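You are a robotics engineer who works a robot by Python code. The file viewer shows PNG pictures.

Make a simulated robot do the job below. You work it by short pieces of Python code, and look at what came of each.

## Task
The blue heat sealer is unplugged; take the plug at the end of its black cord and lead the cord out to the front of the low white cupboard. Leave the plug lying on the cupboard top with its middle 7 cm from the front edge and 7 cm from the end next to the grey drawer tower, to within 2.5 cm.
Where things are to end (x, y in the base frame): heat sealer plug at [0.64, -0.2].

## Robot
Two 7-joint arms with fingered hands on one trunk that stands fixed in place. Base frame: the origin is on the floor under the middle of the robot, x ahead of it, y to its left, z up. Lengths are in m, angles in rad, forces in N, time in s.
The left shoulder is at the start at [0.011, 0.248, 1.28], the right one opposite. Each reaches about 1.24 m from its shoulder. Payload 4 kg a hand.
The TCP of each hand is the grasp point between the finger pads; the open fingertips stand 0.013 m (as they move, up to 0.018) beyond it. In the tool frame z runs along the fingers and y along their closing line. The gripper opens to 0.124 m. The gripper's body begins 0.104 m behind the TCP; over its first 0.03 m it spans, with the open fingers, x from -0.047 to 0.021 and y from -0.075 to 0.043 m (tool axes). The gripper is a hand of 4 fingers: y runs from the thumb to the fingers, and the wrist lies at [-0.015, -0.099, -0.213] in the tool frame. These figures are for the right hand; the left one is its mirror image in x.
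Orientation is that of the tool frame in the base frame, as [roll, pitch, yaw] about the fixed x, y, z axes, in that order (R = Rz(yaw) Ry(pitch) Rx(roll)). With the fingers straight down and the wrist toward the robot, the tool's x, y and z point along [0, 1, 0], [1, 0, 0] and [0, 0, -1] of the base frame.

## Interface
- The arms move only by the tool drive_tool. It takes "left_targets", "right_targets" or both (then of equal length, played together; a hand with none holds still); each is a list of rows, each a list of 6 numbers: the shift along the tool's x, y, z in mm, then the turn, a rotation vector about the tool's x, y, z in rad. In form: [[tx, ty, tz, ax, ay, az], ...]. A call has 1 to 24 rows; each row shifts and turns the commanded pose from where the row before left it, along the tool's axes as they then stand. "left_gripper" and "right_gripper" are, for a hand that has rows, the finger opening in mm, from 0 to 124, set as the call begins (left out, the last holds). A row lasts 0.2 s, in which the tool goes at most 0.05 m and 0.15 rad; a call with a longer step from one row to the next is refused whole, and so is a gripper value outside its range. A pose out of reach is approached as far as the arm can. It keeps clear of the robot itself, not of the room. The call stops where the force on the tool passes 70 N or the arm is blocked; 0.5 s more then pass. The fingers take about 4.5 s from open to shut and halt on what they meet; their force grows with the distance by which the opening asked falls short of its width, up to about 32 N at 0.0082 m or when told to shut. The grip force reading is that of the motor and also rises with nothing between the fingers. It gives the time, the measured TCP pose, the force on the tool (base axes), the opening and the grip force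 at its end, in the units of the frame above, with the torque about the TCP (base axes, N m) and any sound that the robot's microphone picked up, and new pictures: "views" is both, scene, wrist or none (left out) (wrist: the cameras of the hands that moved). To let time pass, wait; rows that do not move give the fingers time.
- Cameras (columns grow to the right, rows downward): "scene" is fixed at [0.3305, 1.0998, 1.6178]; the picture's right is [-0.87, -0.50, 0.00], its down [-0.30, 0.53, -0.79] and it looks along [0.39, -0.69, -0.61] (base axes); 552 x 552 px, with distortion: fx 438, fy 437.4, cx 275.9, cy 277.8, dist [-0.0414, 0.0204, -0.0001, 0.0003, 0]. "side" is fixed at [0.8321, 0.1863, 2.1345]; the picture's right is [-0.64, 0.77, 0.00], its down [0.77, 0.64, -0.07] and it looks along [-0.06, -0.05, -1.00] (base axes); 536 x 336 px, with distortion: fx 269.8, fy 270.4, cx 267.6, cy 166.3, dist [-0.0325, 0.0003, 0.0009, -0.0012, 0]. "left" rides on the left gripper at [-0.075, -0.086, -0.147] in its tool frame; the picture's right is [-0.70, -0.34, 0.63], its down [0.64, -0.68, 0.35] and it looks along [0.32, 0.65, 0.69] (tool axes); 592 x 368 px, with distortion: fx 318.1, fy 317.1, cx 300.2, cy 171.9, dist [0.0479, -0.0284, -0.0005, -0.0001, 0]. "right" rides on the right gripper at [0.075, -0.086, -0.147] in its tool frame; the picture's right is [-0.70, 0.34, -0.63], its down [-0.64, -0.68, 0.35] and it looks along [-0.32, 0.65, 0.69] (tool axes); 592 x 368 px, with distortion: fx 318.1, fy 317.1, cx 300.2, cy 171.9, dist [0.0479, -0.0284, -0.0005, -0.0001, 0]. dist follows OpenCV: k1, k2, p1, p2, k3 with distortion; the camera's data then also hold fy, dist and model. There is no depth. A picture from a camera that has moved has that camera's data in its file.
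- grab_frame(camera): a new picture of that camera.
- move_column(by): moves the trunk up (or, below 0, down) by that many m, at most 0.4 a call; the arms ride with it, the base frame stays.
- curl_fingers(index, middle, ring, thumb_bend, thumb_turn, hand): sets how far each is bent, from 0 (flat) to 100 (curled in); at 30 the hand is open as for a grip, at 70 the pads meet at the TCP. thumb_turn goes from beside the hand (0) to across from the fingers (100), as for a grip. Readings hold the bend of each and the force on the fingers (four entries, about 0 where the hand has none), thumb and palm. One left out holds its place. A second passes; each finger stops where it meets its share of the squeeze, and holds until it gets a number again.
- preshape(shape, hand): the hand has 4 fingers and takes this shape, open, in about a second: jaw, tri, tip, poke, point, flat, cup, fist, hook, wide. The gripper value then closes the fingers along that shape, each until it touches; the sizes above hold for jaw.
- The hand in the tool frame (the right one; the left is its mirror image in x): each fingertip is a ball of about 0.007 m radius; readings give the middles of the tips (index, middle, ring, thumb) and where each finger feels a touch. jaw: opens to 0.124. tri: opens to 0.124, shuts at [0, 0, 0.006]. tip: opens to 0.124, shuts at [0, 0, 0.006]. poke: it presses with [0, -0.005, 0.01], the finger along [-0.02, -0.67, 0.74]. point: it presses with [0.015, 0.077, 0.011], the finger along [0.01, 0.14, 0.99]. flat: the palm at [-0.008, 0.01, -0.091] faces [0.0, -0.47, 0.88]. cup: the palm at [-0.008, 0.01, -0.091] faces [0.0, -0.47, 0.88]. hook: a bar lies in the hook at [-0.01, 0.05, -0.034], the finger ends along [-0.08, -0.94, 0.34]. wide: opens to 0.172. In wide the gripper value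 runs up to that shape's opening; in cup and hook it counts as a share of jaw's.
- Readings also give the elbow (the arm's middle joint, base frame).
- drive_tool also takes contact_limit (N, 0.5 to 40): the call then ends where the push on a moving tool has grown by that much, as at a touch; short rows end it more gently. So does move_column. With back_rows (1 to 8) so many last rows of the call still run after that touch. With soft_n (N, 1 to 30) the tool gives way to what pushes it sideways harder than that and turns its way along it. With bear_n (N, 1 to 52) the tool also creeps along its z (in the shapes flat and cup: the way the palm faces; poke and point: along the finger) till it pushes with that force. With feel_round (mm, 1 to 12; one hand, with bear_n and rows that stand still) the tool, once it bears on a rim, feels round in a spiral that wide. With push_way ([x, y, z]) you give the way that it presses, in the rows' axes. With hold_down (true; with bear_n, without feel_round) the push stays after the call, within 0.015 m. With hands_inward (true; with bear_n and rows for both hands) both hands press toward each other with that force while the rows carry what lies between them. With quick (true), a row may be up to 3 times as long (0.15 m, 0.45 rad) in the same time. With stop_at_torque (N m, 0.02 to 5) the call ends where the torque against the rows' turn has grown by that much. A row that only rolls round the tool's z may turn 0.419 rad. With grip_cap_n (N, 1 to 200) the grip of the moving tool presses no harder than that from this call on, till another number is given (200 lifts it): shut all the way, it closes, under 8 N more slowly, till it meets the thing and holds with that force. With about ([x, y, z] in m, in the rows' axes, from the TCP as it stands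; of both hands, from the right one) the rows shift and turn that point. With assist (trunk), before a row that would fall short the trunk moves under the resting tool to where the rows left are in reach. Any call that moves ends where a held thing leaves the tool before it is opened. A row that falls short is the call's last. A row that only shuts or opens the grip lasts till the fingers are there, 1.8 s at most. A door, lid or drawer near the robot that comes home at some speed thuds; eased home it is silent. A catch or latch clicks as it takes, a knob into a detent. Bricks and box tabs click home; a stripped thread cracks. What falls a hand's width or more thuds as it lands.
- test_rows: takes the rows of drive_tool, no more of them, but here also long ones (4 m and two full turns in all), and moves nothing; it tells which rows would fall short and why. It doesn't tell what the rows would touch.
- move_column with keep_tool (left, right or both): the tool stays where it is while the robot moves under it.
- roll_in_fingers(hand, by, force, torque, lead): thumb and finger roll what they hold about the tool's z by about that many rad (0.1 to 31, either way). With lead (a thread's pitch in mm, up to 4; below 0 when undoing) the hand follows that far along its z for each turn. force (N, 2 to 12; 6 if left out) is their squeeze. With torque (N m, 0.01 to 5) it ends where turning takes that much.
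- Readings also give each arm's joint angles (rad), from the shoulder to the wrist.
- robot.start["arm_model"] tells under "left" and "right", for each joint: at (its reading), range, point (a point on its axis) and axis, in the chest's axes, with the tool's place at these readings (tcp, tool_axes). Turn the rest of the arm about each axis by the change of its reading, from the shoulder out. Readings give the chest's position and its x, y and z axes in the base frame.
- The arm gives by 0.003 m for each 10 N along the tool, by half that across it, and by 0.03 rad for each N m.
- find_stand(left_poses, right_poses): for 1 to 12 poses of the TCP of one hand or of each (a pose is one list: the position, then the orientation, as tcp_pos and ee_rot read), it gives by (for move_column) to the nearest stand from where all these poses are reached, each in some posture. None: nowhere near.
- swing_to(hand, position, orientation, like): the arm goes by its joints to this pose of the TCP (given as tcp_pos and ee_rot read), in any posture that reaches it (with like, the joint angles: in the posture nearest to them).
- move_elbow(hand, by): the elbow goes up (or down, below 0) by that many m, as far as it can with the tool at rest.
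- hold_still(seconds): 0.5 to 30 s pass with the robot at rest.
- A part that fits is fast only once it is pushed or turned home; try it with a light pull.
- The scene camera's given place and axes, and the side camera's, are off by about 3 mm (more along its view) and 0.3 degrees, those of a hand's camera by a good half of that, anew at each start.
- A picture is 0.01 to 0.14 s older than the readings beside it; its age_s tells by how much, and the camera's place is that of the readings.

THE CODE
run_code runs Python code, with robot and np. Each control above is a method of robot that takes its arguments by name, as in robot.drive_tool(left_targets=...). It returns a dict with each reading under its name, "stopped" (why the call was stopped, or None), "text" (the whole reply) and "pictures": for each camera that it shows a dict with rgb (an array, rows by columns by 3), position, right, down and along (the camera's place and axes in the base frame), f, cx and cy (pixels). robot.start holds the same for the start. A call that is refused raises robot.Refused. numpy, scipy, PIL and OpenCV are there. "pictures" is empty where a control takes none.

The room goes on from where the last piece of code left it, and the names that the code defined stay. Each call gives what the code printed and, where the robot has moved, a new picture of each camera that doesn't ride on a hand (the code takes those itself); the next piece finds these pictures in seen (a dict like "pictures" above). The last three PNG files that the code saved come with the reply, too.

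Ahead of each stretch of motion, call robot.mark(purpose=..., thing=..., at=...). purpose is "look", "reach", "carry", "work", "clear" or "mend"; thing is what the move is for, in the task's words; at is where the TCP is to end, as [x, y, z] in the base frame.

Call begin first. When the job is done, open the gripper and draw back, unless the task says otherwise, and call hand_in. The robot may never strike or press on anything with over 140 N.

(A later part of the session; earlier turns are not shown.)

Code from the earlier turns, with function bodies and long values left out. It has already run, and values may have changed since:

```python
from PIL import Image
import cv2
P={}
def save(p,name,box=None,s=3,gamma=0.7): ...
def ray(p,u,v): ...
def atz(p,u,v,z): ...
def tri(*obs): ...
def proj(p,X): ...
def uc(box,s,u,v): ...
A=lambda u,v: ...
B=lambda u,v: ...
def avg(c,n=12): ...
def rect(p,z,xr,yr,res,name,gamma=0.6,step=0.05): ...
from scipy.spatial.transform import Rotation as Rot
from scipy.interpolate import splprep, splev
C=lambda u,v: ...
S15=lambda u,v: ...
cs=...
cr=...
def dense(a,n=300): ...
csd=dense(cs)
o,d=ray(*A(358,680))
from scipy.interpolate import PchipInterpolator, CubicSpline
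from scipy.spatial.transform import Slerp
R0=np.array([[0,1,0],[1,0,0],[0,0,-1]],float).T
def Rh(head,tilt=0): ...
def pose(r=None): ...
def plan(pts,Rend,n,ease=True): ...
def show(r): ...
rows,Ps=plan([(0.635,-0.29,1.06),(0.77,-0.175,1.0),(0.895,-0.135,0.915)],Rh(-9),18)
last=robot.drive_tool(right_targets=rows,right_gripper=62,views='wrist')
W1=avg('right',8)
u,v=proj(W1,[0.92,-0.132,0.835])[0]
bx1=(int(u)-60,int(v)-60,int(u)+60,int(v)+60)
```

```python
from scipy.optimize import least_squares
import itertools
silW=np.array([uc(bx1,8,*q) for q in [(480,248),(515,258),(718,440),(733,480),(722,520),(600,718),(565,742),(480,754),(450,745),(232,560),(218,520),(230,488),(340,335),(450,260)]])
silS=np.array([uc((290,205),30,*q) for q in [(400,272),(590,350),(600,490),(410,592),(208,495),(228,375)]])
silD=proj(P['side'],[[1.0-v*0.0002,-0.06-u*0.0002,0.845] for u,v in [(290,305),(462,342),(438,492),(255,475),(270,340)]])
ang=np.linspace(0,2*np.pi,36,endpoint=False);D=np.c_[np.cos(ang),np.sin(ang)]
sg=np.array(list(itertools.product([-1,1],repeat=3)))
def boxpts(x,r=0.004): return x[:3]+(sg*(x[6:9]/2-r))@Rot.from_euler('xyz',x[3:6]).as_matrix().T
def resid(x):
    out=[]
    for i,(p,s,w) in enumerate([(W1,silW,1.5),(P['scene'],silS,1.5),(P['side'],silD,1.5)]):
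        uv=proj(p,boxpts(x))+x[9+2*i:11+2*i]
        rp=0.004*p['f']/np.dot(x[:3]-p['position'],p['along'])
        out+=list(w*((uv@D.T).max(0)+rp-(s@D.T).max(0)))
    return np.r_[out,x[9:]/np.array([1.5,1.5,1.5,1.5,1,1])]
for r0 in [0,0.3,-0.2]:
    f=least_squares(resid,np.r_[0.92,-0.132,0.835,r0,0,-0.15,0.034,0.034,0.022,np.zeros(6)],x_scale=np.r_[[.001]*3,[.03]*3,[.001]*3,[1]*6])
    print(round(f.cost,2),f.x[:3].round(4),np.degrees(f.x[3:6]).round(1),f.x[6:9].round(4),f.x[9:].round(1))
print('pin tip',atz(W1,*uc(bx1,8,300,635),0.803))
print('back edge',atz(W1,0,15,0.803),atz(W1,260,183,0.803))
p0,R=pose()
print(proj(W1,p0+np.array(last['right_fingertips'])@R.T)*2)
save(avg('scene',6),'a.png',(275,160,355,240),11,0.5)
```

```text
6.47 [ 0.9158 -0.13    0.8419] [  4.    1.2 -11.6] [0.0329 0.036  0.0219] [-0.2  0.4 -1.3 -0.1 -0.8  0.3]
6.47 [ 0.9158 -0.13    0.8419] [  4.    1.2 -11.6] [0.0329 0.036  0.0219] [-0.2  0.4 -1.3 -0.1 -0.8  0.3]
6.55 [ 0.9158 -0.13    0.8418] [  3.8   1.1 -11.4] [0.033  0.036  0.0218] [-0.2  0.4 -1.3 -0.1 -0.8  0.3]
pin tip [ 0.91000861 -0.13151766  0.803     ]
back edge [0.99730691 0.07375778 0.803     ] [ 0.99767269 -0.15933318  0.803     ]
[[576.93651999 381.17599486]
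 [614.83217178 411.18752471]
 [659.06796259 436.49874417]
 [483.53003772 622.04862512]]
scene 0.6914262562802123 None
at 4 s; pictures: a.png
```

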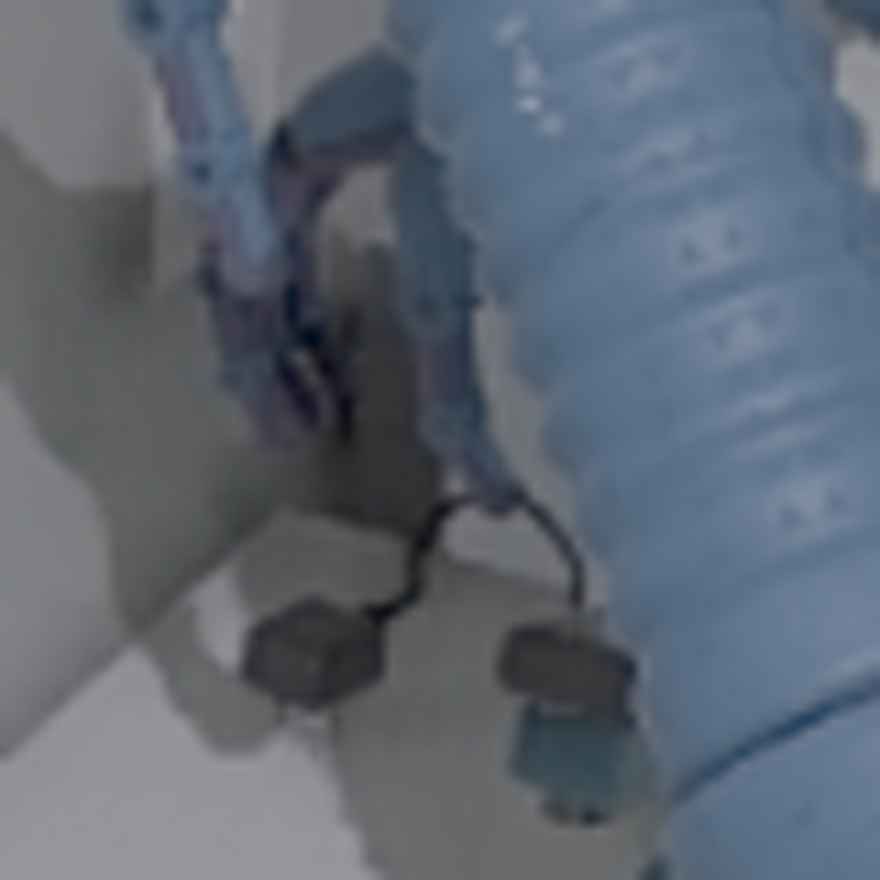

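```python
rows,Ps=plan([(0.913,-0.1315,0.878),(0.9175,-0.131,0.8415)],Rh(-11.5),7)
print(Ps.round(3))
robot.mark(purpose='reach',thing='heat sealer plug',at=[0.9175,-0.131,0.8415])
last=robot.drive_tool(right_targets=rows,right_gripper=52)
show(last)
W2=avg('right',8)
save(W2,'a.png',None,2)
u,v=proj(W2,[0.917,-0.131,0.838])[0];print(u,v)
bx2=(int(u)-70,int(v)-70,int(u)+70,int(v)+70);print(bx2)
save(W2,'b.png',bx2,7,0.5)
save(avg('scene',6),'c.png',(275,160,355,240),11,0.5)
```

```text
[[ 0.895 -0.137  0.913]
 [ 0.899 -0.135  0.907]
 [ 0.904 -0.134  0.898]
 [ 0.91  -0.132  0.886]
 [ 0.914 -0.131  0.873]
 [ 0.916 -0.131  0.86 ]
 [ 0.917 -0.131  0.849]
 [ 0.918 -0.131  0.842]]
stopped None
time_s 6.6
right_tcp_pos [0.917, -0.1296, 0.8443]
right_ee_rot [3.14, -0.003, 1.373]
right_force [-0.9, -0.5, -0.2]
right_ft_torque [0.02, 0.03, 0.0]
right_grip_width 0.0527
right_grip_force 0.1
right_shape jaw
right_bend [53.0, 53.0, 53.0, 53.0, 100.0]
right_finger forces [0.0, 0.0, 0.0, 0.0, 0.0, 0.0]
right_fingertips [[0.0079, 0.0333, 0.0049], [-0.0087, 0.0329, 0.005], [-0.0252, 0.0343, 0.0005], [-0.0001, -0.0342, 0.0071]]
right_joint angles [0.829, 0.262, -0.677, 1.316, 0.227, -1.374, 0.752]
right_elbow [0.4036, -0.362, 0.9558]
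right joints allow a turn about the tool's z of [2.094, -2.443]
chest position [-0.0214, 0.0002, 1.2789]
right 5.083576835431863 None
274.1070232920779 246.64335693848597
(204, 176, 344, 316)
scene 0.692207794920895 None
at 7 s; pictures: scene, side, a.png, b.png, c.png
```

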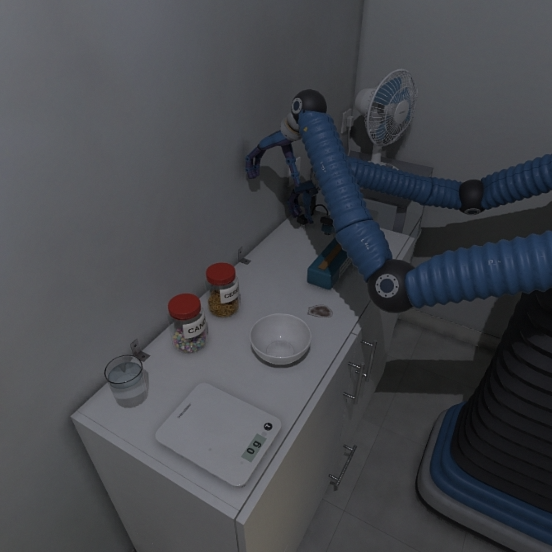

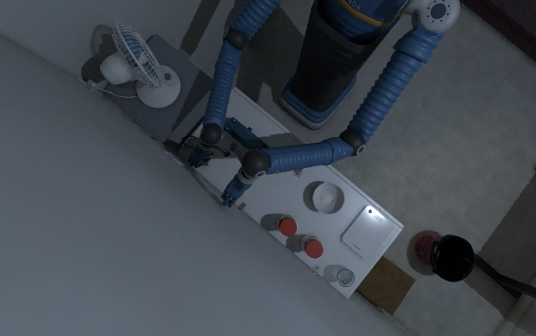

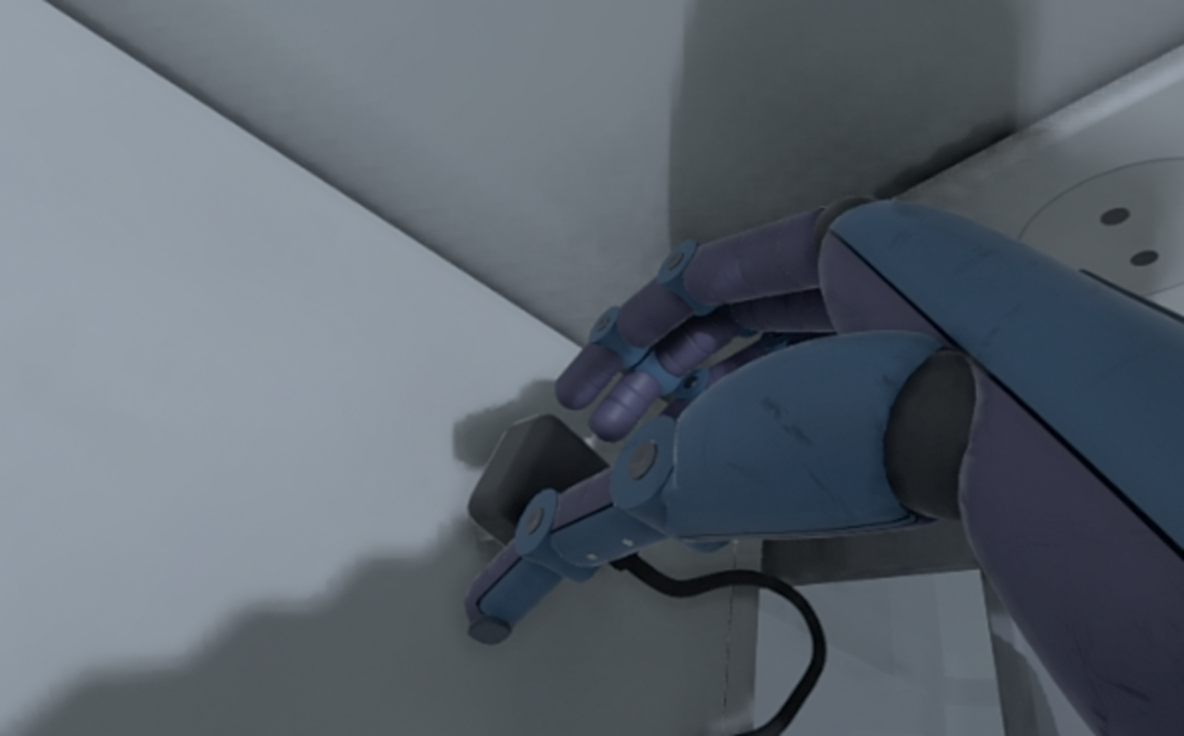

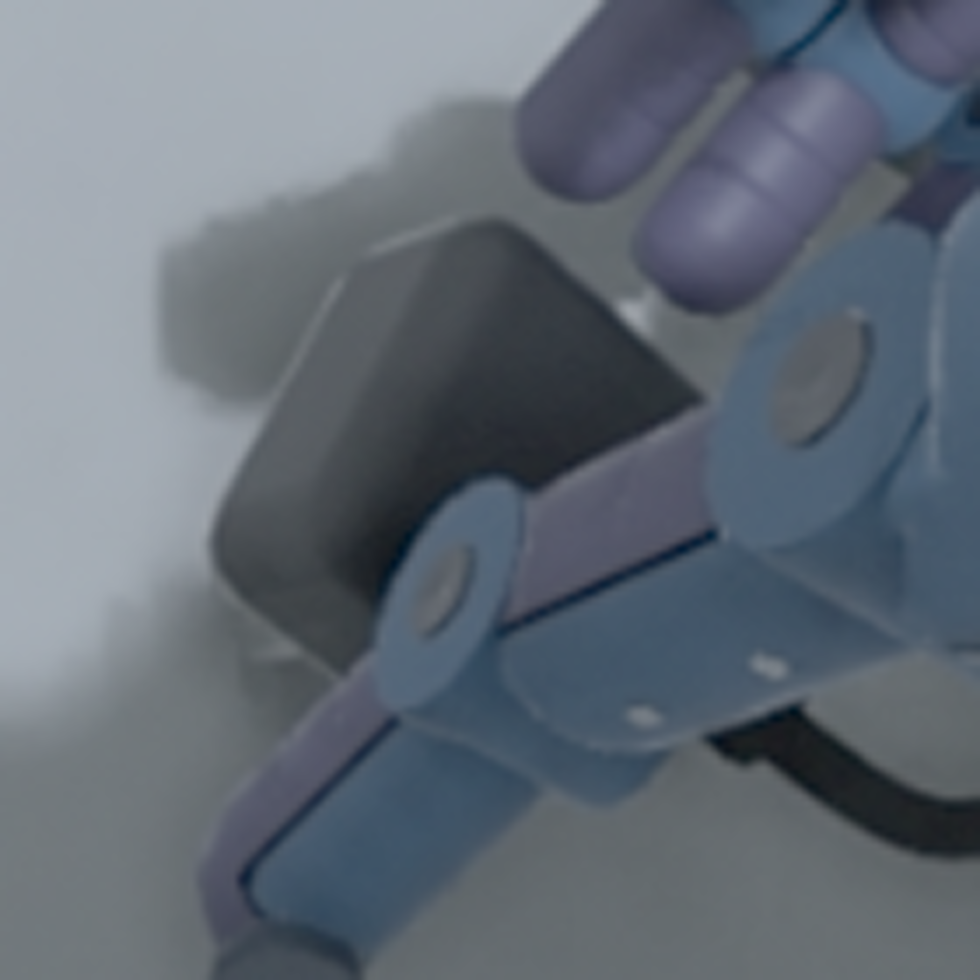

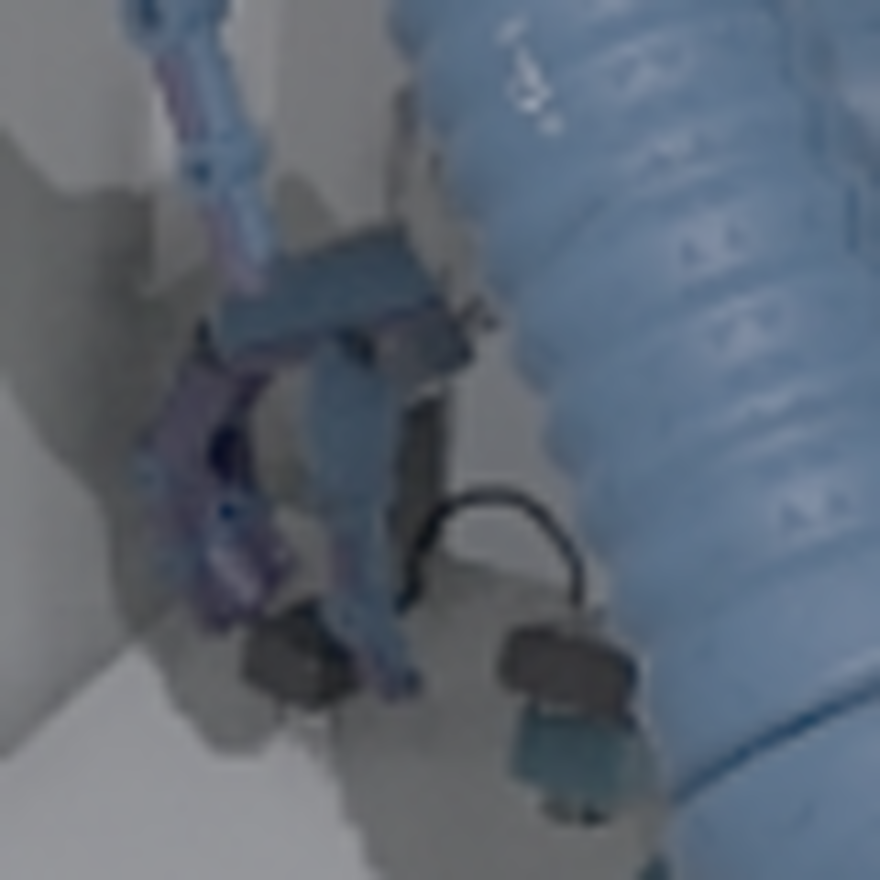

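```python
silW2=np.array([uc(bx2,7,*q) for q in [(700,400),(530,235),(495,216),(460,218),(372,246),(335,285),(220,505),(208,545),(220,585),(335,680)]])
a=np.degrees(ang);m2=(a>=135)&(a<=310)
def resid2(x):
    out=[]
    for i,(p,s,w,m) in enumerate([(W1,silW,1.5,a>=0),(P['scene'],silS,1.,a>=0),(P['side'],silD,1.,a>=0),(W2,silW2,1.5,m2)]):
        j=i%3
        uv=proj(p,boxpts(x))+x[9+2*j:11+2*j]
        rp=0.004*p['f']/np.dot(x[:3]-p['position'],p['along'])
        out+=list((w*((uv@D.T).max(0)+rp-(s@D.T).max(0)))[m])
    return np.r_[out,x[9:]/np.array([1.5,1.5,2,2,1.5,1.5])]
f=least_squares(resid2,f.x,x_scale=np.r_[[.001]*3,[.03]*3,[.001]*3,[1]*6])
print(round(f.cost,2),f.x[:3].round(4),np.degrees(f.x[3:6]).round(1),f.x[6:9].round(4),f.x[9:].round(1))
p0,R=pose();tips=p0+np.array(last['right_fingertips'])@R.T;print(tips)
print((proj(P['scene'],tips)-[275,160]+.5)*11)
print((proj(W2,tips)-bx2[:2]+.5)*7)
print('back edge',atz(W2,24,0,0.803),atz(W2,290,173,0.803))
print('pin',tri((W1,*uc(bx1,8,295,630)),(W2,*uc(bx2,7,268,645))))
```

```text
9.23 [ 0.9176 -0.132   0.8349] [  4.    1.4 -10.9] [0.0339 0.0369 0.0221] [ 1.  -0.5 -1.1 -1.4 -0.6  0.1]
[[ 0.9512136  -0.12838509  0.83947676]
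 [ 0.94755958 -0.14458248  0.83932633]
 [ 0.94568021 -0.16104764  0.84377903]
 [ 0.88346253 -0.12295862  0.83714527]]
[[229.96131372 636.52613093]
 [262.86319033 618.35896968]
 [291.39740798 586.43656257]
 [410.0469403  702.60924767]]
[[570.87566829 139.27284488]
 [693.21122464 251.50692187]
 [847.26447715 332.51896959]
 [292.12357671 880.16262697]]
back edge [0.99824091 0.04633598 0.803     ] [ 0.99788794 -0.14874602  0.803     ]
pin (array([ 0.9072, -0.1281,  0.8112]), [0.0002, 0.0002])
at 7 s; pictures: none, as the robot has not moved
```

```python
plug0=f.x.copy()
last=robot.drive_tool(right_targets=[[-1.2,0.3,2.5,0,0,0],[-0.8,0.2,1.3,0,0,0]]+[[0]*6]*5,right_gripper=20,grip_cap_n=15)
show(last)
W3=avg('right',8)
save(W3,'a.png',None,2)
save(avg('scene',6),'c.png',(275,160,355,240),11,0.5)
```

```text
stopped None
time_s 8.1
right_tcp_pos [0.9163, -0.1315, 0.8421]
right_ee_rot [3.14, -0.003, 1.373]
right_force [0.7, 0.9, 1.8]
right_mean force [0.03, -0.05, 2.28]
right_ft_torque [0.04, 0.0, -0.01]
right_grip_width 0.0375
right_grip_force 14.7
right_shape jaw
right_bend [58.0, 58.0, 59.0, 58.0, 100.0]
right_finger forces [7.7, 4.6, 2.9, 0.0, 15.5, 0.0]
right_fingertips [[0.0078, 0.025, 0.0048], [-0.0095, 0.0255, 0.0053], [-0.0264, 0.025, 0.0003], [-0.0001, -0.0245, 0.0079]]
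right_touch [[0.0086, 0.0211, 0.0062], [-0.0086, 0.0202, 0.0052], [-0.0249, 0.0206, 0.0008], [0.002, -0.0147, -0.0025]]
right_joint angles [0.827, 0.262, -0.675, 1.312, 0.227, -1.368, 0.75]
right_elbow [0.4027, -0.3608, 0.956]
right joints allow a turn about the tool's z of [1.92, -2.443]
chest position [-0.0217, 0.0003, 1.2789]
right 3.701291242031461 None
scene 0.6922260031343594 None
at 8 s; pictures: scene, side, a.png, c.png
```

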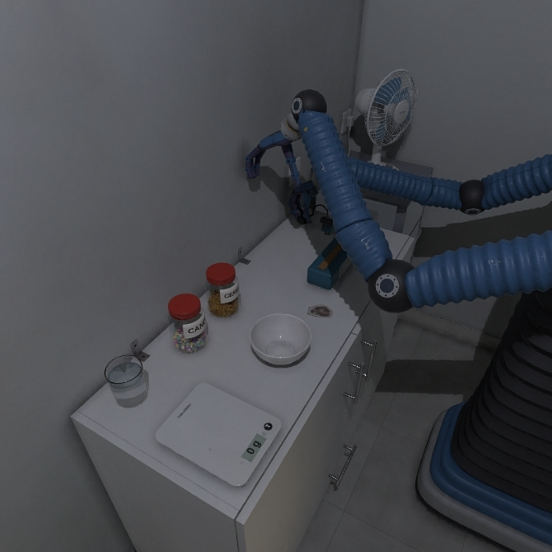

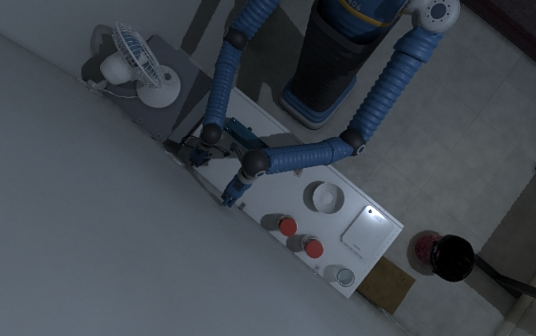

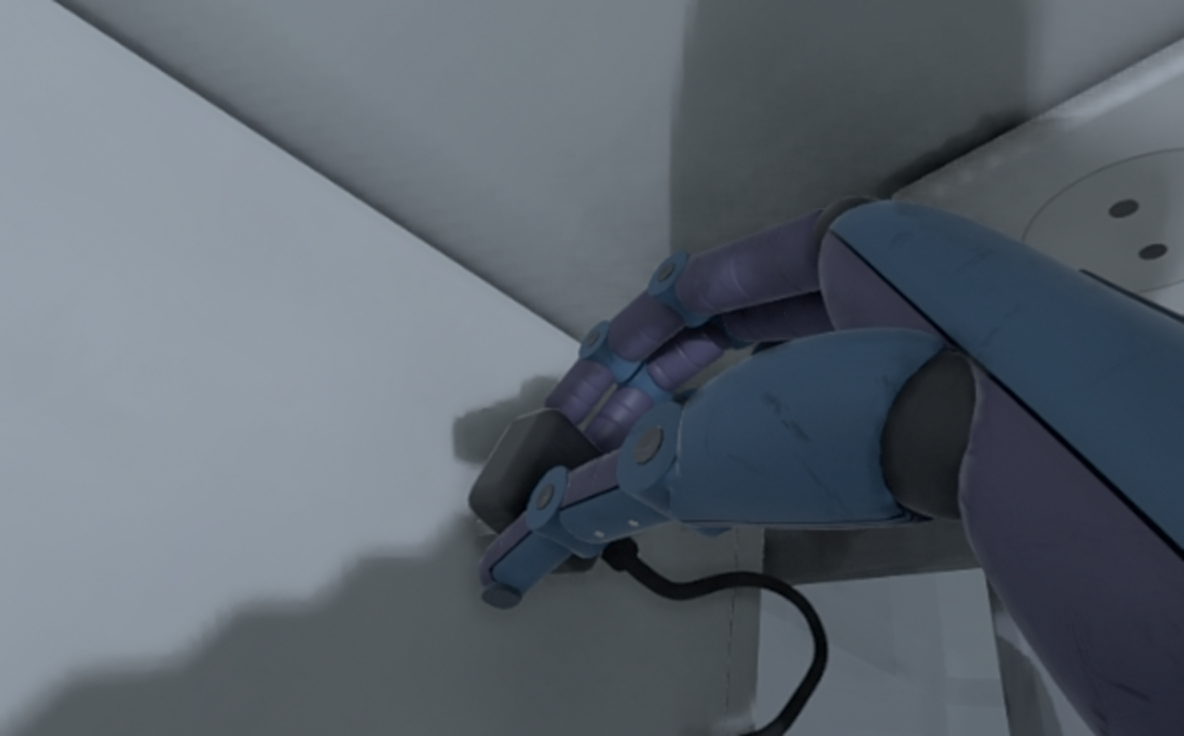

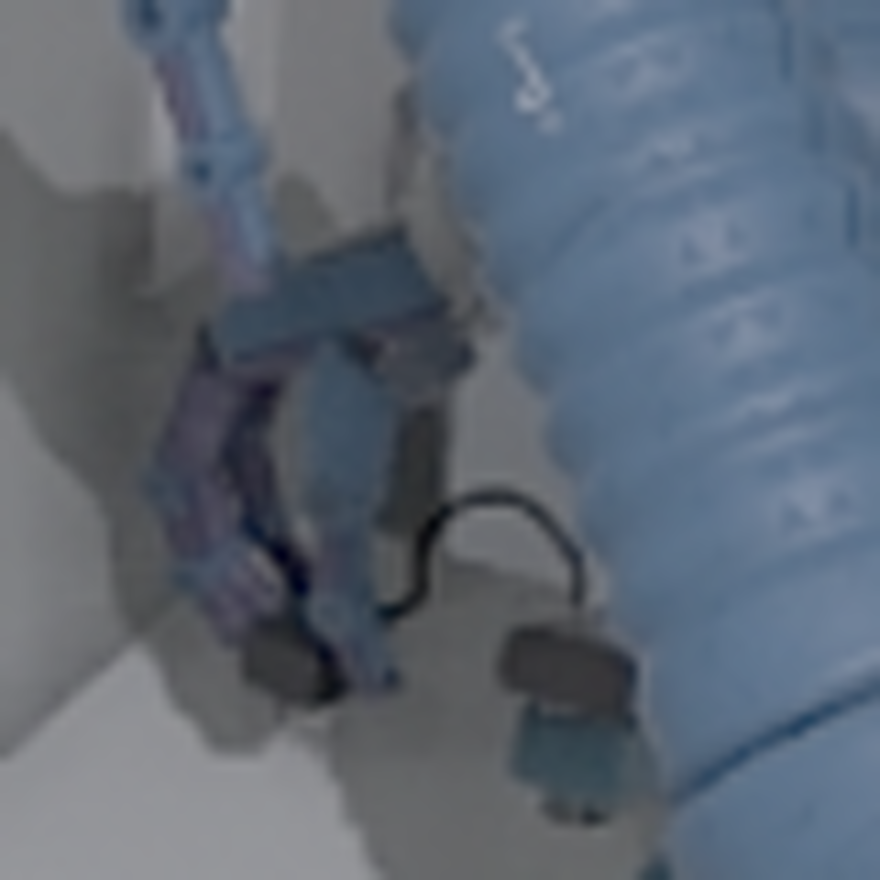

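```python
import time
cp=np.array([(0.755,-0.170,0.806),(0.7713,-0.173,0.806),(0.8158,-0.178,0.806),(0.839,-0.19,0.806),(0.863,-0.22,0.807),(0.88,-0.258,0.811),(0.903,-0.283,0.816),(0.926,-0.2845,0.818),(0.936,-0.260,0.82),(0.925,-0.2225,0.823),(0.912,-0.19,0.828),(0.912,-0.165,0.833)])
dd=dense(cp,600);s=np.r_[0,np.cumsum(np.linalg.norm(np.diff(dd,axis=0),axis=1))];print('length',s[-1])
N=14
nodes=np.array([np.interp(np.linspace(0,s[-1],N+1),s,dd[:,k]) for k in range(3)]).T
seg=np.vstack([np.diff(nodes,axis=0),plug0[:3]-nodes[-1]]);L=s[-1]/N
def fk(q):
    Rq=Rot.from_rotvec(q.reshape(-1,3)).as_matrix();R=np.eye(3);p=[nodes[0]]
    for i in range(N+1):
        R=R@Rq[i];p.append(p[-1]+R@seg[i])
    return np.array(p),R
def rod(q,pt,Rt,EI,qp,w=0.3):
    p,R=fk(q);c=p[:-1]
    floor=0.806-np.clip(-0.275-c[:,1],0,1)*2
    pen=np.clip(floor-c[:,2],0,1)
    tw=np.clip(np.minimum(-0.322-c[:,1],0.885-c[:,2]),0,1)
    se=np.clip(np.min([c[:,0]-0.682,0.755-c[:,0],c[:,1]+0.165,0.89-c[:,2]],0),0,1)
    return np.r_[30*(p[-1]-pt),2*Rot.from_matrix(R@Rt.T).as_rotvec(),np.sqrt(EI/L)*q,np.sqrt(2*w*L*(c[:,2]-0.3)),10*pen,10*tw,10*se,0.03*(q-qp)]
def sim(yaw,EI,tilt=0):
    q=np.zeros(3*(N+1))
    path=dense(np.array([plug0[:3],(0.87,-0.18,0.90),(0.76,-0.225,0.92),(0.66,-0.21,0.885),(0.64,-0.2,0.835)]),10)
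    for i,pt in enumerate(path):
        Rt=Rot.from_euler('yz',[-tilt*i/9,yaw*i/9],degrees=True).as_matrix()
        r=least_squares(rod,q,args=(pt,Rt,EI,q.copy()),max_nfev=25 if i<9 else 60);q=r.x
    return fk(q)[0],-30*r.fun[:3],-2*r.fun[3:6],0.5*EI/L*(q@q)
t0=time.time();outs={}
for yaw,tilt in [(0,0),(45,0),(90,0),(-45,0),(45,40)]:
    outs[yaw,tilt]=o=sim(yaw,5e-4,tilt)
    print(yaw,tilt,'F',o[1].round(3),'M',o[2].round(4),'E',round(o[3],4),'zmax',o[0][:,2].max().round(3),'ymin',o[0][:,1].min().round(3),round(time.time()-t0))
im=np.full((800,1200,3),255,np.uint8)
for (k,o),col in zip(outs.items(),[(255,0,0),(0,160,0),(0,0,255),(200,150,0),(0,0,0)]):
    p=o[0];cv2.polylines(im,[np.c_[(-0.08-p[:,1])*2000,(0.98-p[:,0])*2000].astype(np.int32)],False,col,2)
    cv2.polylines(im,[np.c_[700+(p[:,2]-0.8)*2000,(0.98-p[:,0])*2000].astype(np.int32)],False,col,2)
cv2.line(im,(380,0),(380,800),(128,128,128))
Image.fromarray(im).save('a.png')
```

```text
length 0.35565934470721833
0 0 F [-0.109 -0.075 -0.046] M [-0.0008  0.0058 -0.0088] E 0.0195 zmax 0.835 ymin -0.323 1
45 0 F [-0.088  0.034  0.013] M [-0.0017  0.0029 -0.0002] E 0.0142 zmax 0.838 ymin -0.322 1
90 0 F [-0.059  0.127  0.007] M [-0.0015  0.0035  0.0132] E 0.0191 zmax 0.855 ymin -0.291 2
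-45 0 F [-0.16  -0.025 -0.061] M [ 0.0016  0.008  -0.012 ] E 0.0278 zmax 0.835 ymin -0.318 3
45 40 F [-0.067  0.037  0.012] M [-0.0017  0.0019  0.0015] E 0.0123 zmax 0.838 ymin -0.323 4
at 8 s; pictures: a.png
```

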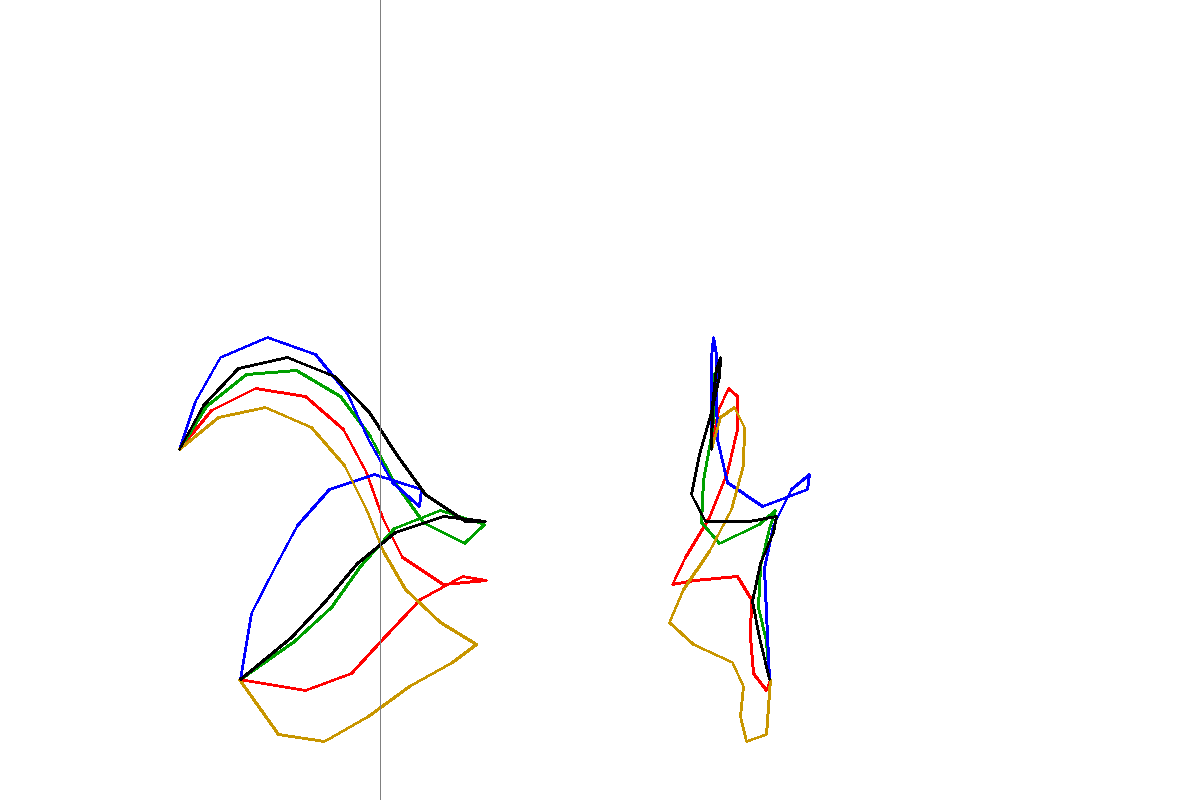

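```python
camT=dict(W3);camT.update(position=np.array([0.075,-0.086,-0.147]))
p0,R=pose()
for k in['right','down','along']: camT[k]=R.T@W3[k]
def atx(p,u,v,x):
    o,d=ray(p,u,v);return (o+d*(x-o[0])/d[0]).round(4)
for n,uv in dict(dip37=(594,340),pip37=(666,272),dip61=(608,314),pip61=(679,255),dip124=(637,272),pip124=(699,235)).items(): print(n,atx(camT,uv[0]/2,uv[1]/2,0.018),atx(camT,uv[0]/2,uv[1]/2,0.021))
print('sealer end bottom',atz(*C(68,58),0.805),atz(*C(0,97),0.805))
print('sealer top',atx(*A(358,680),0.69),tri(C(72,10),B(443,350)))
print('front',atz(*B(497,283),0.86))
rows,Ps=plan([(0.895,-0.155,0.885),(0.78,-0.215,0.915),(0.675,-0.214,0.902),(0.641,-0.203,0.876)],Rh(40),18)
print(Ps.round(3))
print(robot.test_rows(right_targets=rows+[[0,0,35,0,0,0]])['text'])
```

```text
dip37 [ 0.018   0.0352 -0.0169] [ 0.021   0.0289 -0.0238]
pip37 [ 0.018   0.0516 -0.0406] [ 0.021   0.0443 -0.0462]
dip61 [ 0.018   0.0467 -0.0175] [ 0.021   0.0397 -0.0243]
pip61 [ 0.018   0.0575 -0.0436] [ 0.021   0.0499 -0.0491]
dip124 [ 0.018   0.0639 -0.0229] [ 0.021   0.056  -0.0294]
pip124 [ 0.018   0.0625 -0.0497] [ 0.021   0.0547 -0.0548]
sealer end bottom [ 0.76271202 -0.15369256  0.805     ] [ 0.71387645 -0.15739815  0.805     ]
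sealer top [0.69   0.1491 0.8584] (array([ 0.7557, -0.1568,  0.8548]), [0.0017, 0.0017])
front [ 0.68577039 -0.1563478   0.86      ]
[[ 0.916 -0.132  0.842]
 [ 0.913 -0.136  0.851]
 [ 0.908 -0.141  0.862]
 [ 0.902 -0.148  0.875]
 [ 0.893 -0.157  0.887]
 [ 0.881 -0.167  0.898]
 [ 0.865 -0.178  0.905]
 [ 0.845 -0.19   0.91 ]
 [ 0.823 -0.2    0.913]
 [ 0.799 -0.21   0.914]
 [ 0.774 -0.216  0.915]
 [ 0.749 -0.22   0.916]
 [ 0.726 -0.221  0.915]
 [ 0.705 -0.219  0.912]
 [ 0.686 -0.216  0.907]
 [ 0.671 -0.213  0.9  ]
 [ 0.658 -0.209  0.891]
 [ 0.648 -0.206  0.883]
 [ 0.641 -0.203  0.876]]
every row is in reach
right fingertips at the last pose, as now bent (base frame): [[0.655, -0.179, 0.834], [0.666, -0.192, 0.834], [0.677, -0.205, 0.838], [0.622, -0.217, 0.831]]
at 8 s; pictures: scene, side
```

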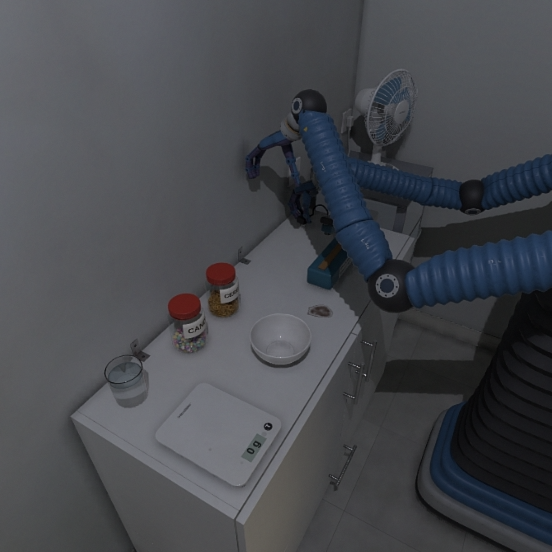

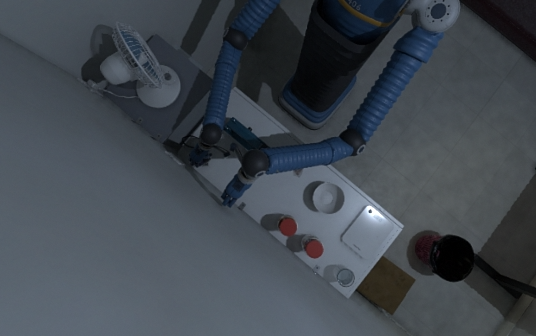

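```python
robot.mark(purpose='carry',thing='heat sealer plug',at=[0.64,-0.2,0.842])
last=robot.drive_tool(right_targets=rows)
show(last)
W4=avg('right',8);D4=avg('side',8);S4=avg('scene',6)
save(W4,'a.png',None,2)
rect(D4,0.803,(0.5,1.05),(-0.4,0.2),0.0006,'b.png')
save(S4,'c.png',(320,170,430,280),8,0.5)
```

```text
stopped None
time_s 12.7
right_tcp_pos [0.6412, -0.2012, 0.8734]
right_ee_rot [-3.141, 0.001, 2.263]
right_force [0.8, -0.6, -0.8]
right_ft_torque [0.03, -0.07, -0.02]
right_grip_width 0.0369
right_grip_force 15.1
right_shape jaw
right_bend [58.0, 58.0, 59.0, 58.0, 100.0]
right_finger forces [7.4, 3.9, 3.2, 0.0, 13.6, 0.0]
right_fingertips [[0.0078, 0.025, 0.0048], [-0.0095, 0.0255, 0.0053], [-0.0256, 0.0248, 0.0002], [0.0004, -0.0245, 0.0072]]
right_touch [[0.0077, 0.0213, 0.0051], [-0.0092, 0.0198, 0.0048], [-0.0252, 0.0191, 0.0011], [0.0011, -0.0154, -0.0002]]
right_joint angles [0.513, 0.738, -0.602, 2.035, 0.871, -1.285, 0.108]
right_elbow [0.23, -0.5819, 0.9473]
right joints allow a turn about the tool's z of [1.396, -3.316]
chest position [-0.0227, -0.0023, 1.2785]
right 4.760079256196755 None
side 0.7243472354799848 None
scene 0.6925218713101489 None
at 13 s; pictures: scene, side, a.png, b.png, c.png
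```

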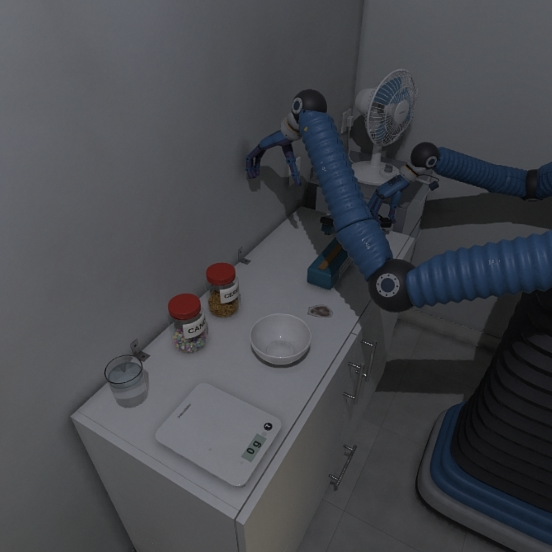

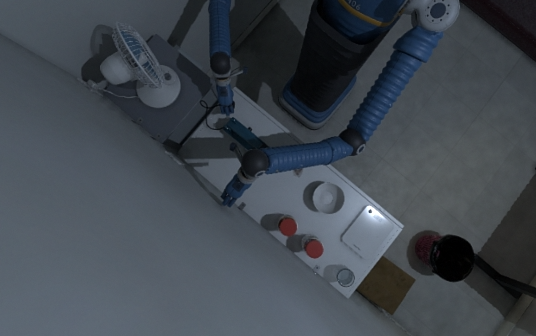

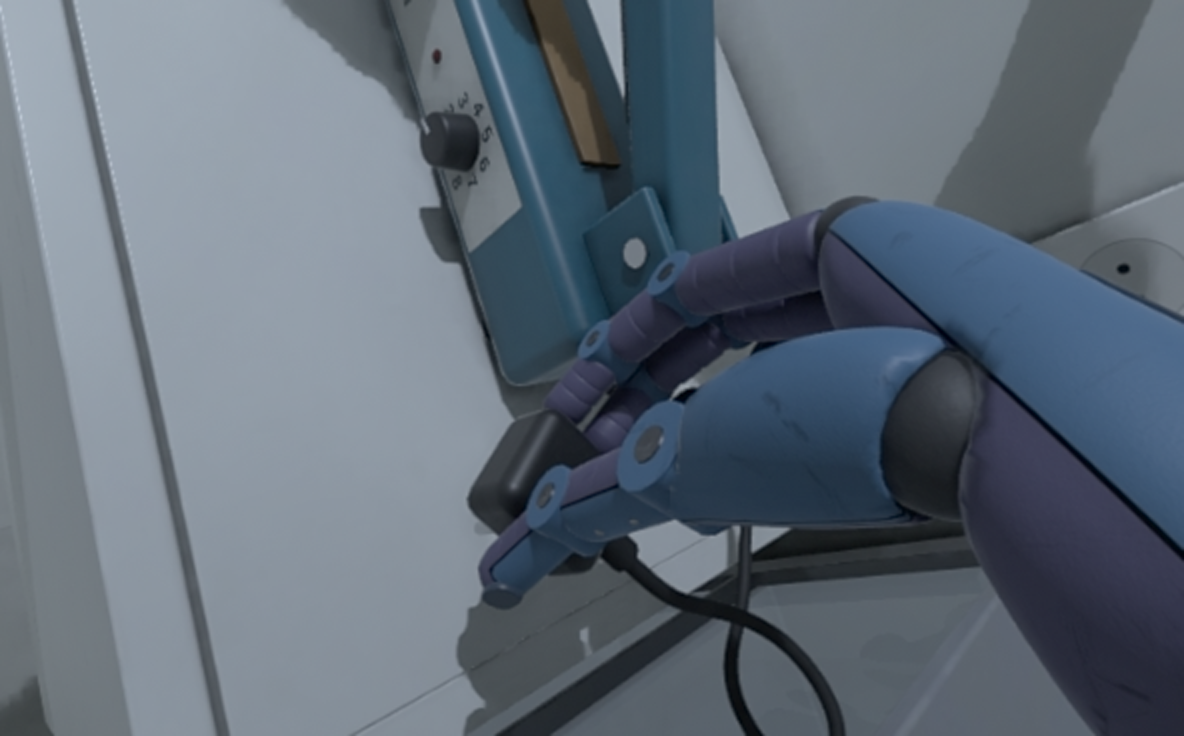

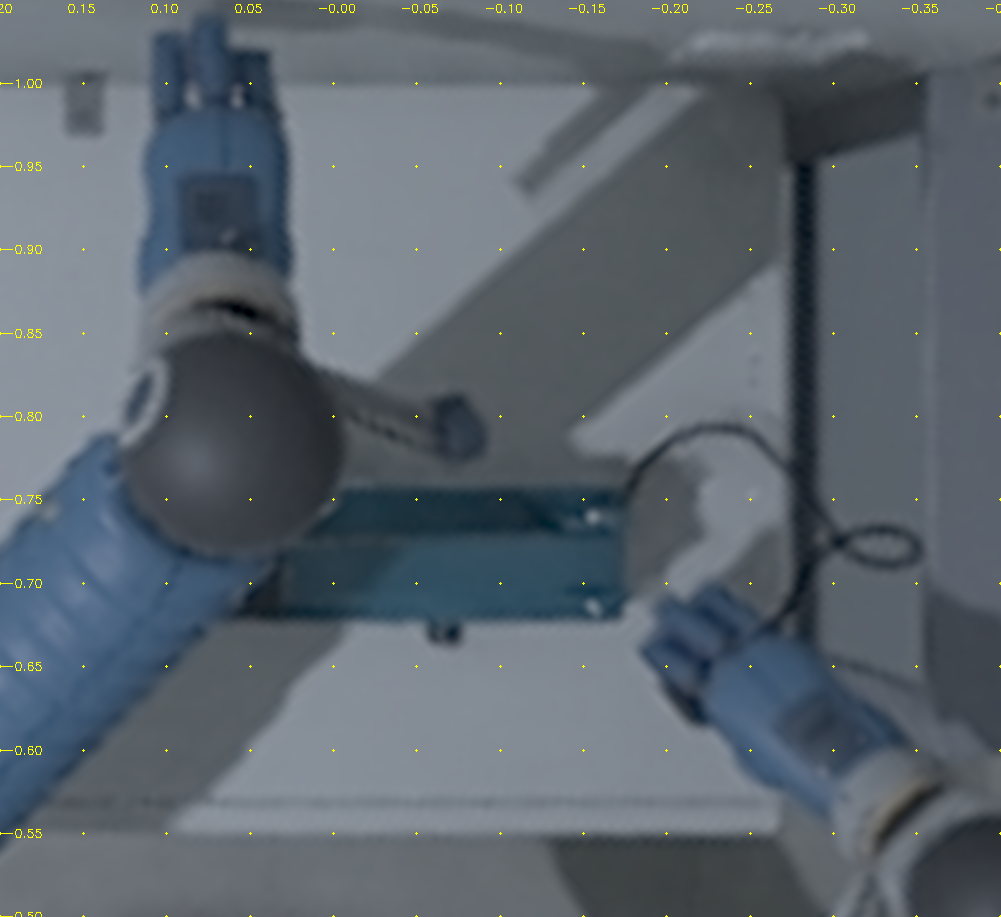

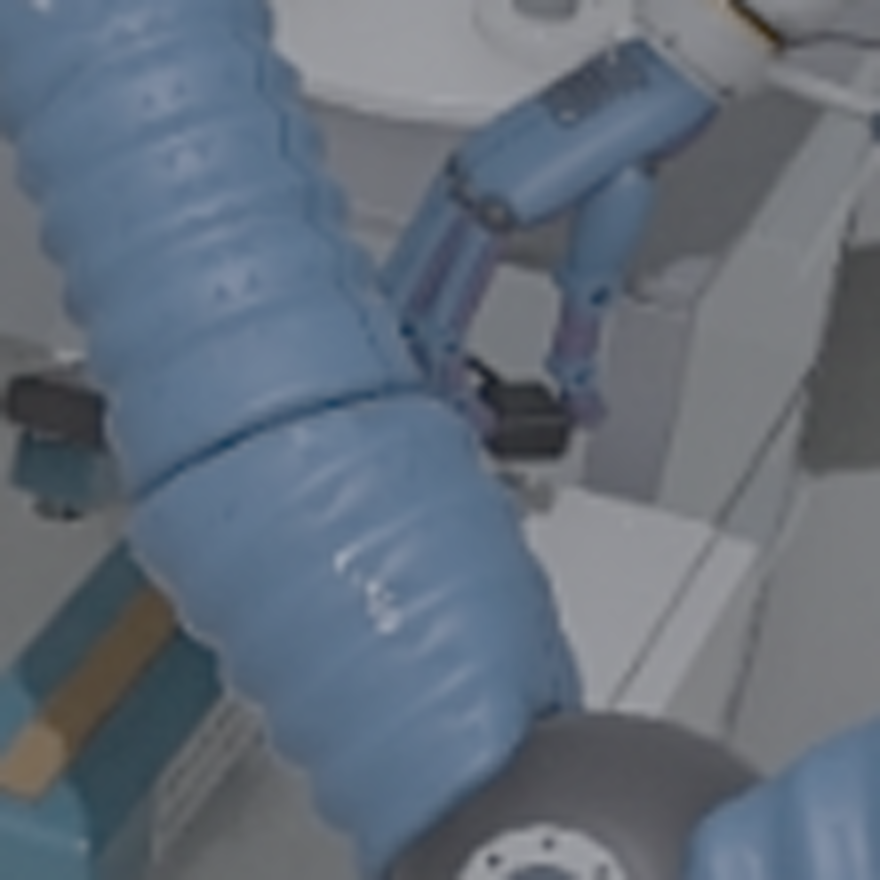

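```python
print('sealer corner',atz(W4,512/2,384/2,0.806),atz(W4,390/2,10/2,0.806))
print('front edge',atz(W4,228/2,730/2,0.803),atz(W4,78/2,0,0.803),'door',atz(W4,130/2,730/2,0.803))
print('end edge',atz(W4,450/2,733/2,0.803),atz(W4,690/2,590/2,0.803))
p0,R=pose()
d=R.T@(np.array([0.637,-0.199,0.8405])-p0)*1000
rows=[[float(v) for v in d*k]+[0,0,0] for k in (0.2,0.2,0.2,0.15,0.1,0.08,0.07)]
robot.mark(purpose='carry',thing='heat sealer plug',at=[0.637,-0.199,0.841])
last=robot.drive_tool(right_targets=rows,contact_limit=4)
show(last)
W5=avg('right',8);S5=avg('scene',6)
save(W5,'a.png',None,2)
save(S5,'c.png',(320,170,430,280),8,0.5)
```

```text
sealer corner [ 0.68883631 -0.15666758  0.806     ] [0.68706188 0.02833323 0.806     ]
front edge [ 0.5683305  -0.23391927  0.803     ] [ 0.57015122 -0.00091733  0.803     ] door [ 0.54845099 -0.22366824  0.803     ]
end edge [ 0.62642634 -0.26518381  0.803     ] [ 0.7531117  -0.26785781  0.803     ]
stopped None
time_s 14.8
right_tcp_pos [0.6363, -0.199, 0.842]
right_ee_rot [-3.141, 0.001, 2.263]
right_force [0.1, -0.8, 1.3]
right_ft_torque [-0.02, -0.02, 0.01]
right_grip_width 0.0369
right_grip_force 15.3
right_shape jaw
right_bend [58.0, 58.0, 59.0, 58.0, 100.0]
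right_finger forces [7.3, 4.0, 3.1, 0.1, 14.7, 0.0]
right_fingertips [[0.0078, 0.025, 0.0048], [-0.0095, 0.0255, 0.0053], [-0.0252, 0.0242, 0.0003], [0.0004, -0.0245, 0.0072]]
right_touch [[0.007, 0.021, 0.0052], [-0.009, 0.0203, 0.0053], [-0.0249, 0.0199, 0.0002], [0.0021, -0.015, -0.0024]]
right_joint angles [0.473, 0.733, -0.618, 2.016, 0.836, -1.236, 0.096]
right_elbow [0.2206, -0.5802, 0.9343]
right joints allow a turn about the tool's z of [1.745, -3.316]
chest position [-0.0229, -0.0023, 1.2785]
right 4.660009997377246 None
scene 0.6921744887682041 None
at 15 s; pictures: scene, side, a.png, c.png
```

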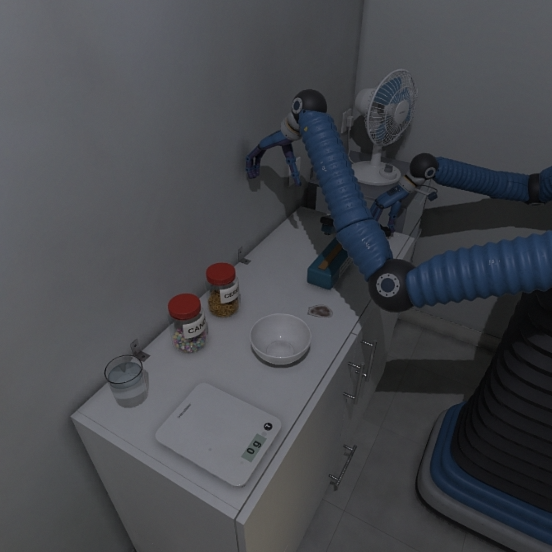

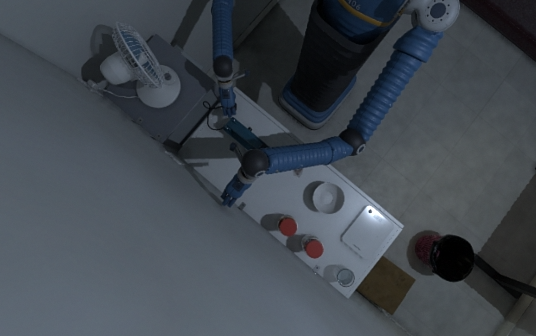

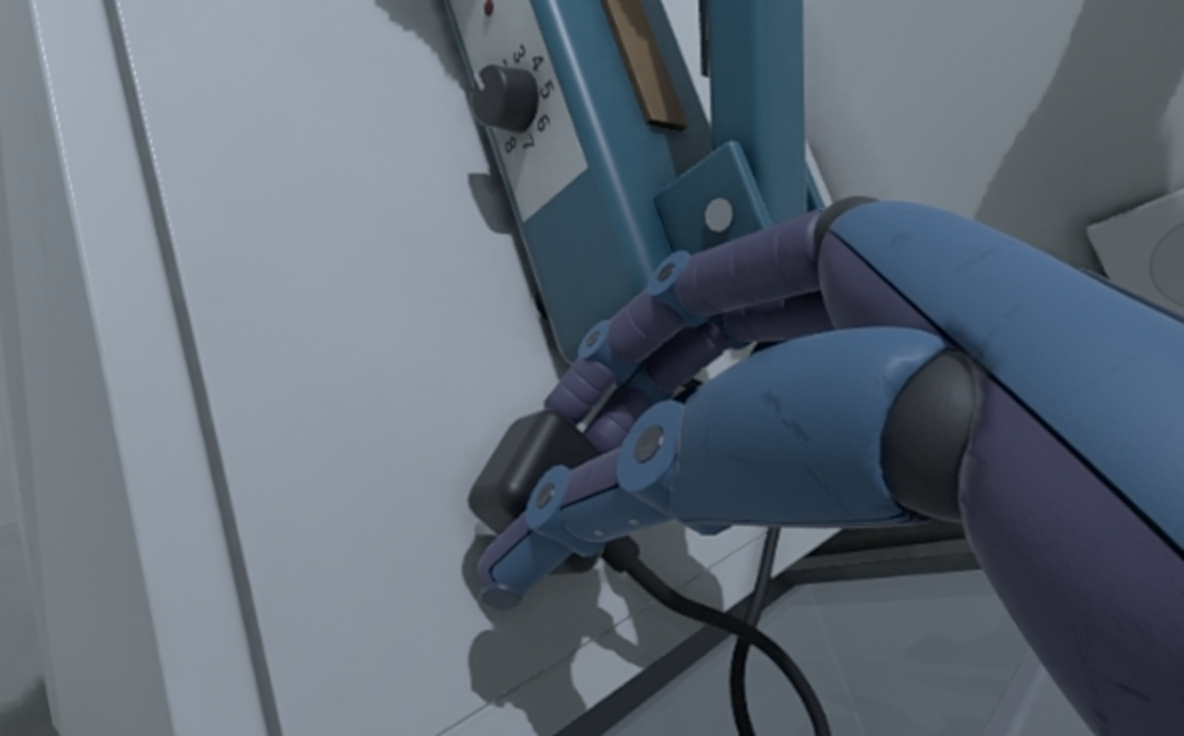

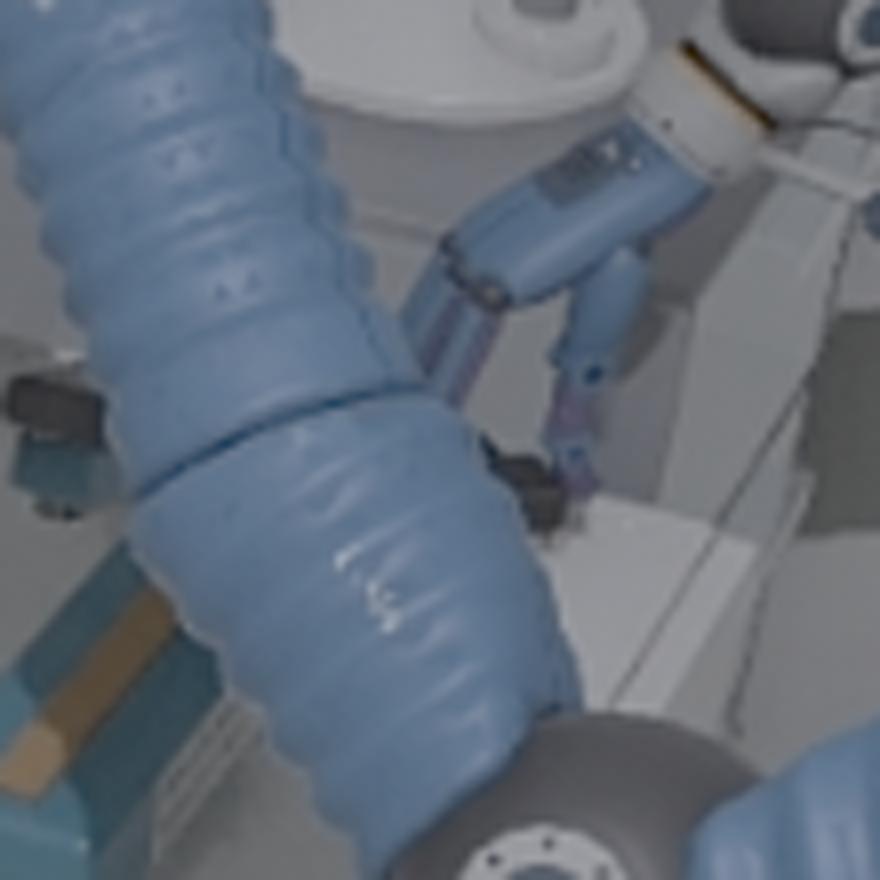

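```python
robot.mark(purpose='clear',thing='heat sealer plug',at=[0.636,-0.199,0.842])
last=robot.drive_tool(right_targets=[[0]*6]*4,right_gripper=52)
show(last);print(last['text'][-300:])
W6=avg('right',8);S6=avg('scene',6);D6=avg('side',6)
save(W6,'a.png',None,2)
rect(D6,0.83,(0.52,0.85),(-0.38,-0.08),0.0004,'b.png')
save(S6,'c.png',(320,170,430,280),8,0.5)
```

```text
stopped None
time_s 16.7
right_tcp_pos [0.6366, -0.1986, 0.8415]
right_ee_rot [-3.141, 0.001, 2.263]
right_force [0.6, -0.2, 0.9]
right_mean force [0.17, -0.03, 1.09]
right_ft_torque [-0.01, 0.0, 0.01]
right_grip_width 0.0512
right_grip_force 0.0
right_shape jaw
right_bend [53.0, 53.0, 53.0, 53.0, 100.0]
right_finger forces [0.1, 0.0, 0.0, 0.0, 0.0, 0.0]
right_fingertips [[0.0082, 0.0333, 0.0048], [-0.0104, 0.0324, 0.0049], [-0.0246, 0.0324, -0.0005], [0.0004, -0.0339, 0.0058]]
right_joint angles [0.471, 0.735, -0.618, 2.016, 0.836, -1.236, 0.096]
right_elbow [0.2206, -0.5802, 0.9343]
right joints allow a turn about the tool's z of [1.745, -3.316]
chest position [-0.0228, -0.0022, 1.2785]
, 0.836, -1.236, 0.096]
right_elbow: [0.2206, -0.5802, 0.9343]
right joints allow a turn about the tool's z of: [1.745, -3.316]
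trunk travel left (down, up): [-0.435, 0.043]
chest position: [-0.0228, -0.0022, 1.2785]
chest axes: [[0.9999, 0.0, -0.0102], [0.0, 1.0, 0.0016], [0.0102, -0.0016, 0.9999]]
right 3.317957659073863 None
scene 0.6915728763137962 None
side 0.6956199937937834 None
at 17 s; pictures: scene, side, a.png, b.png, c.png
```

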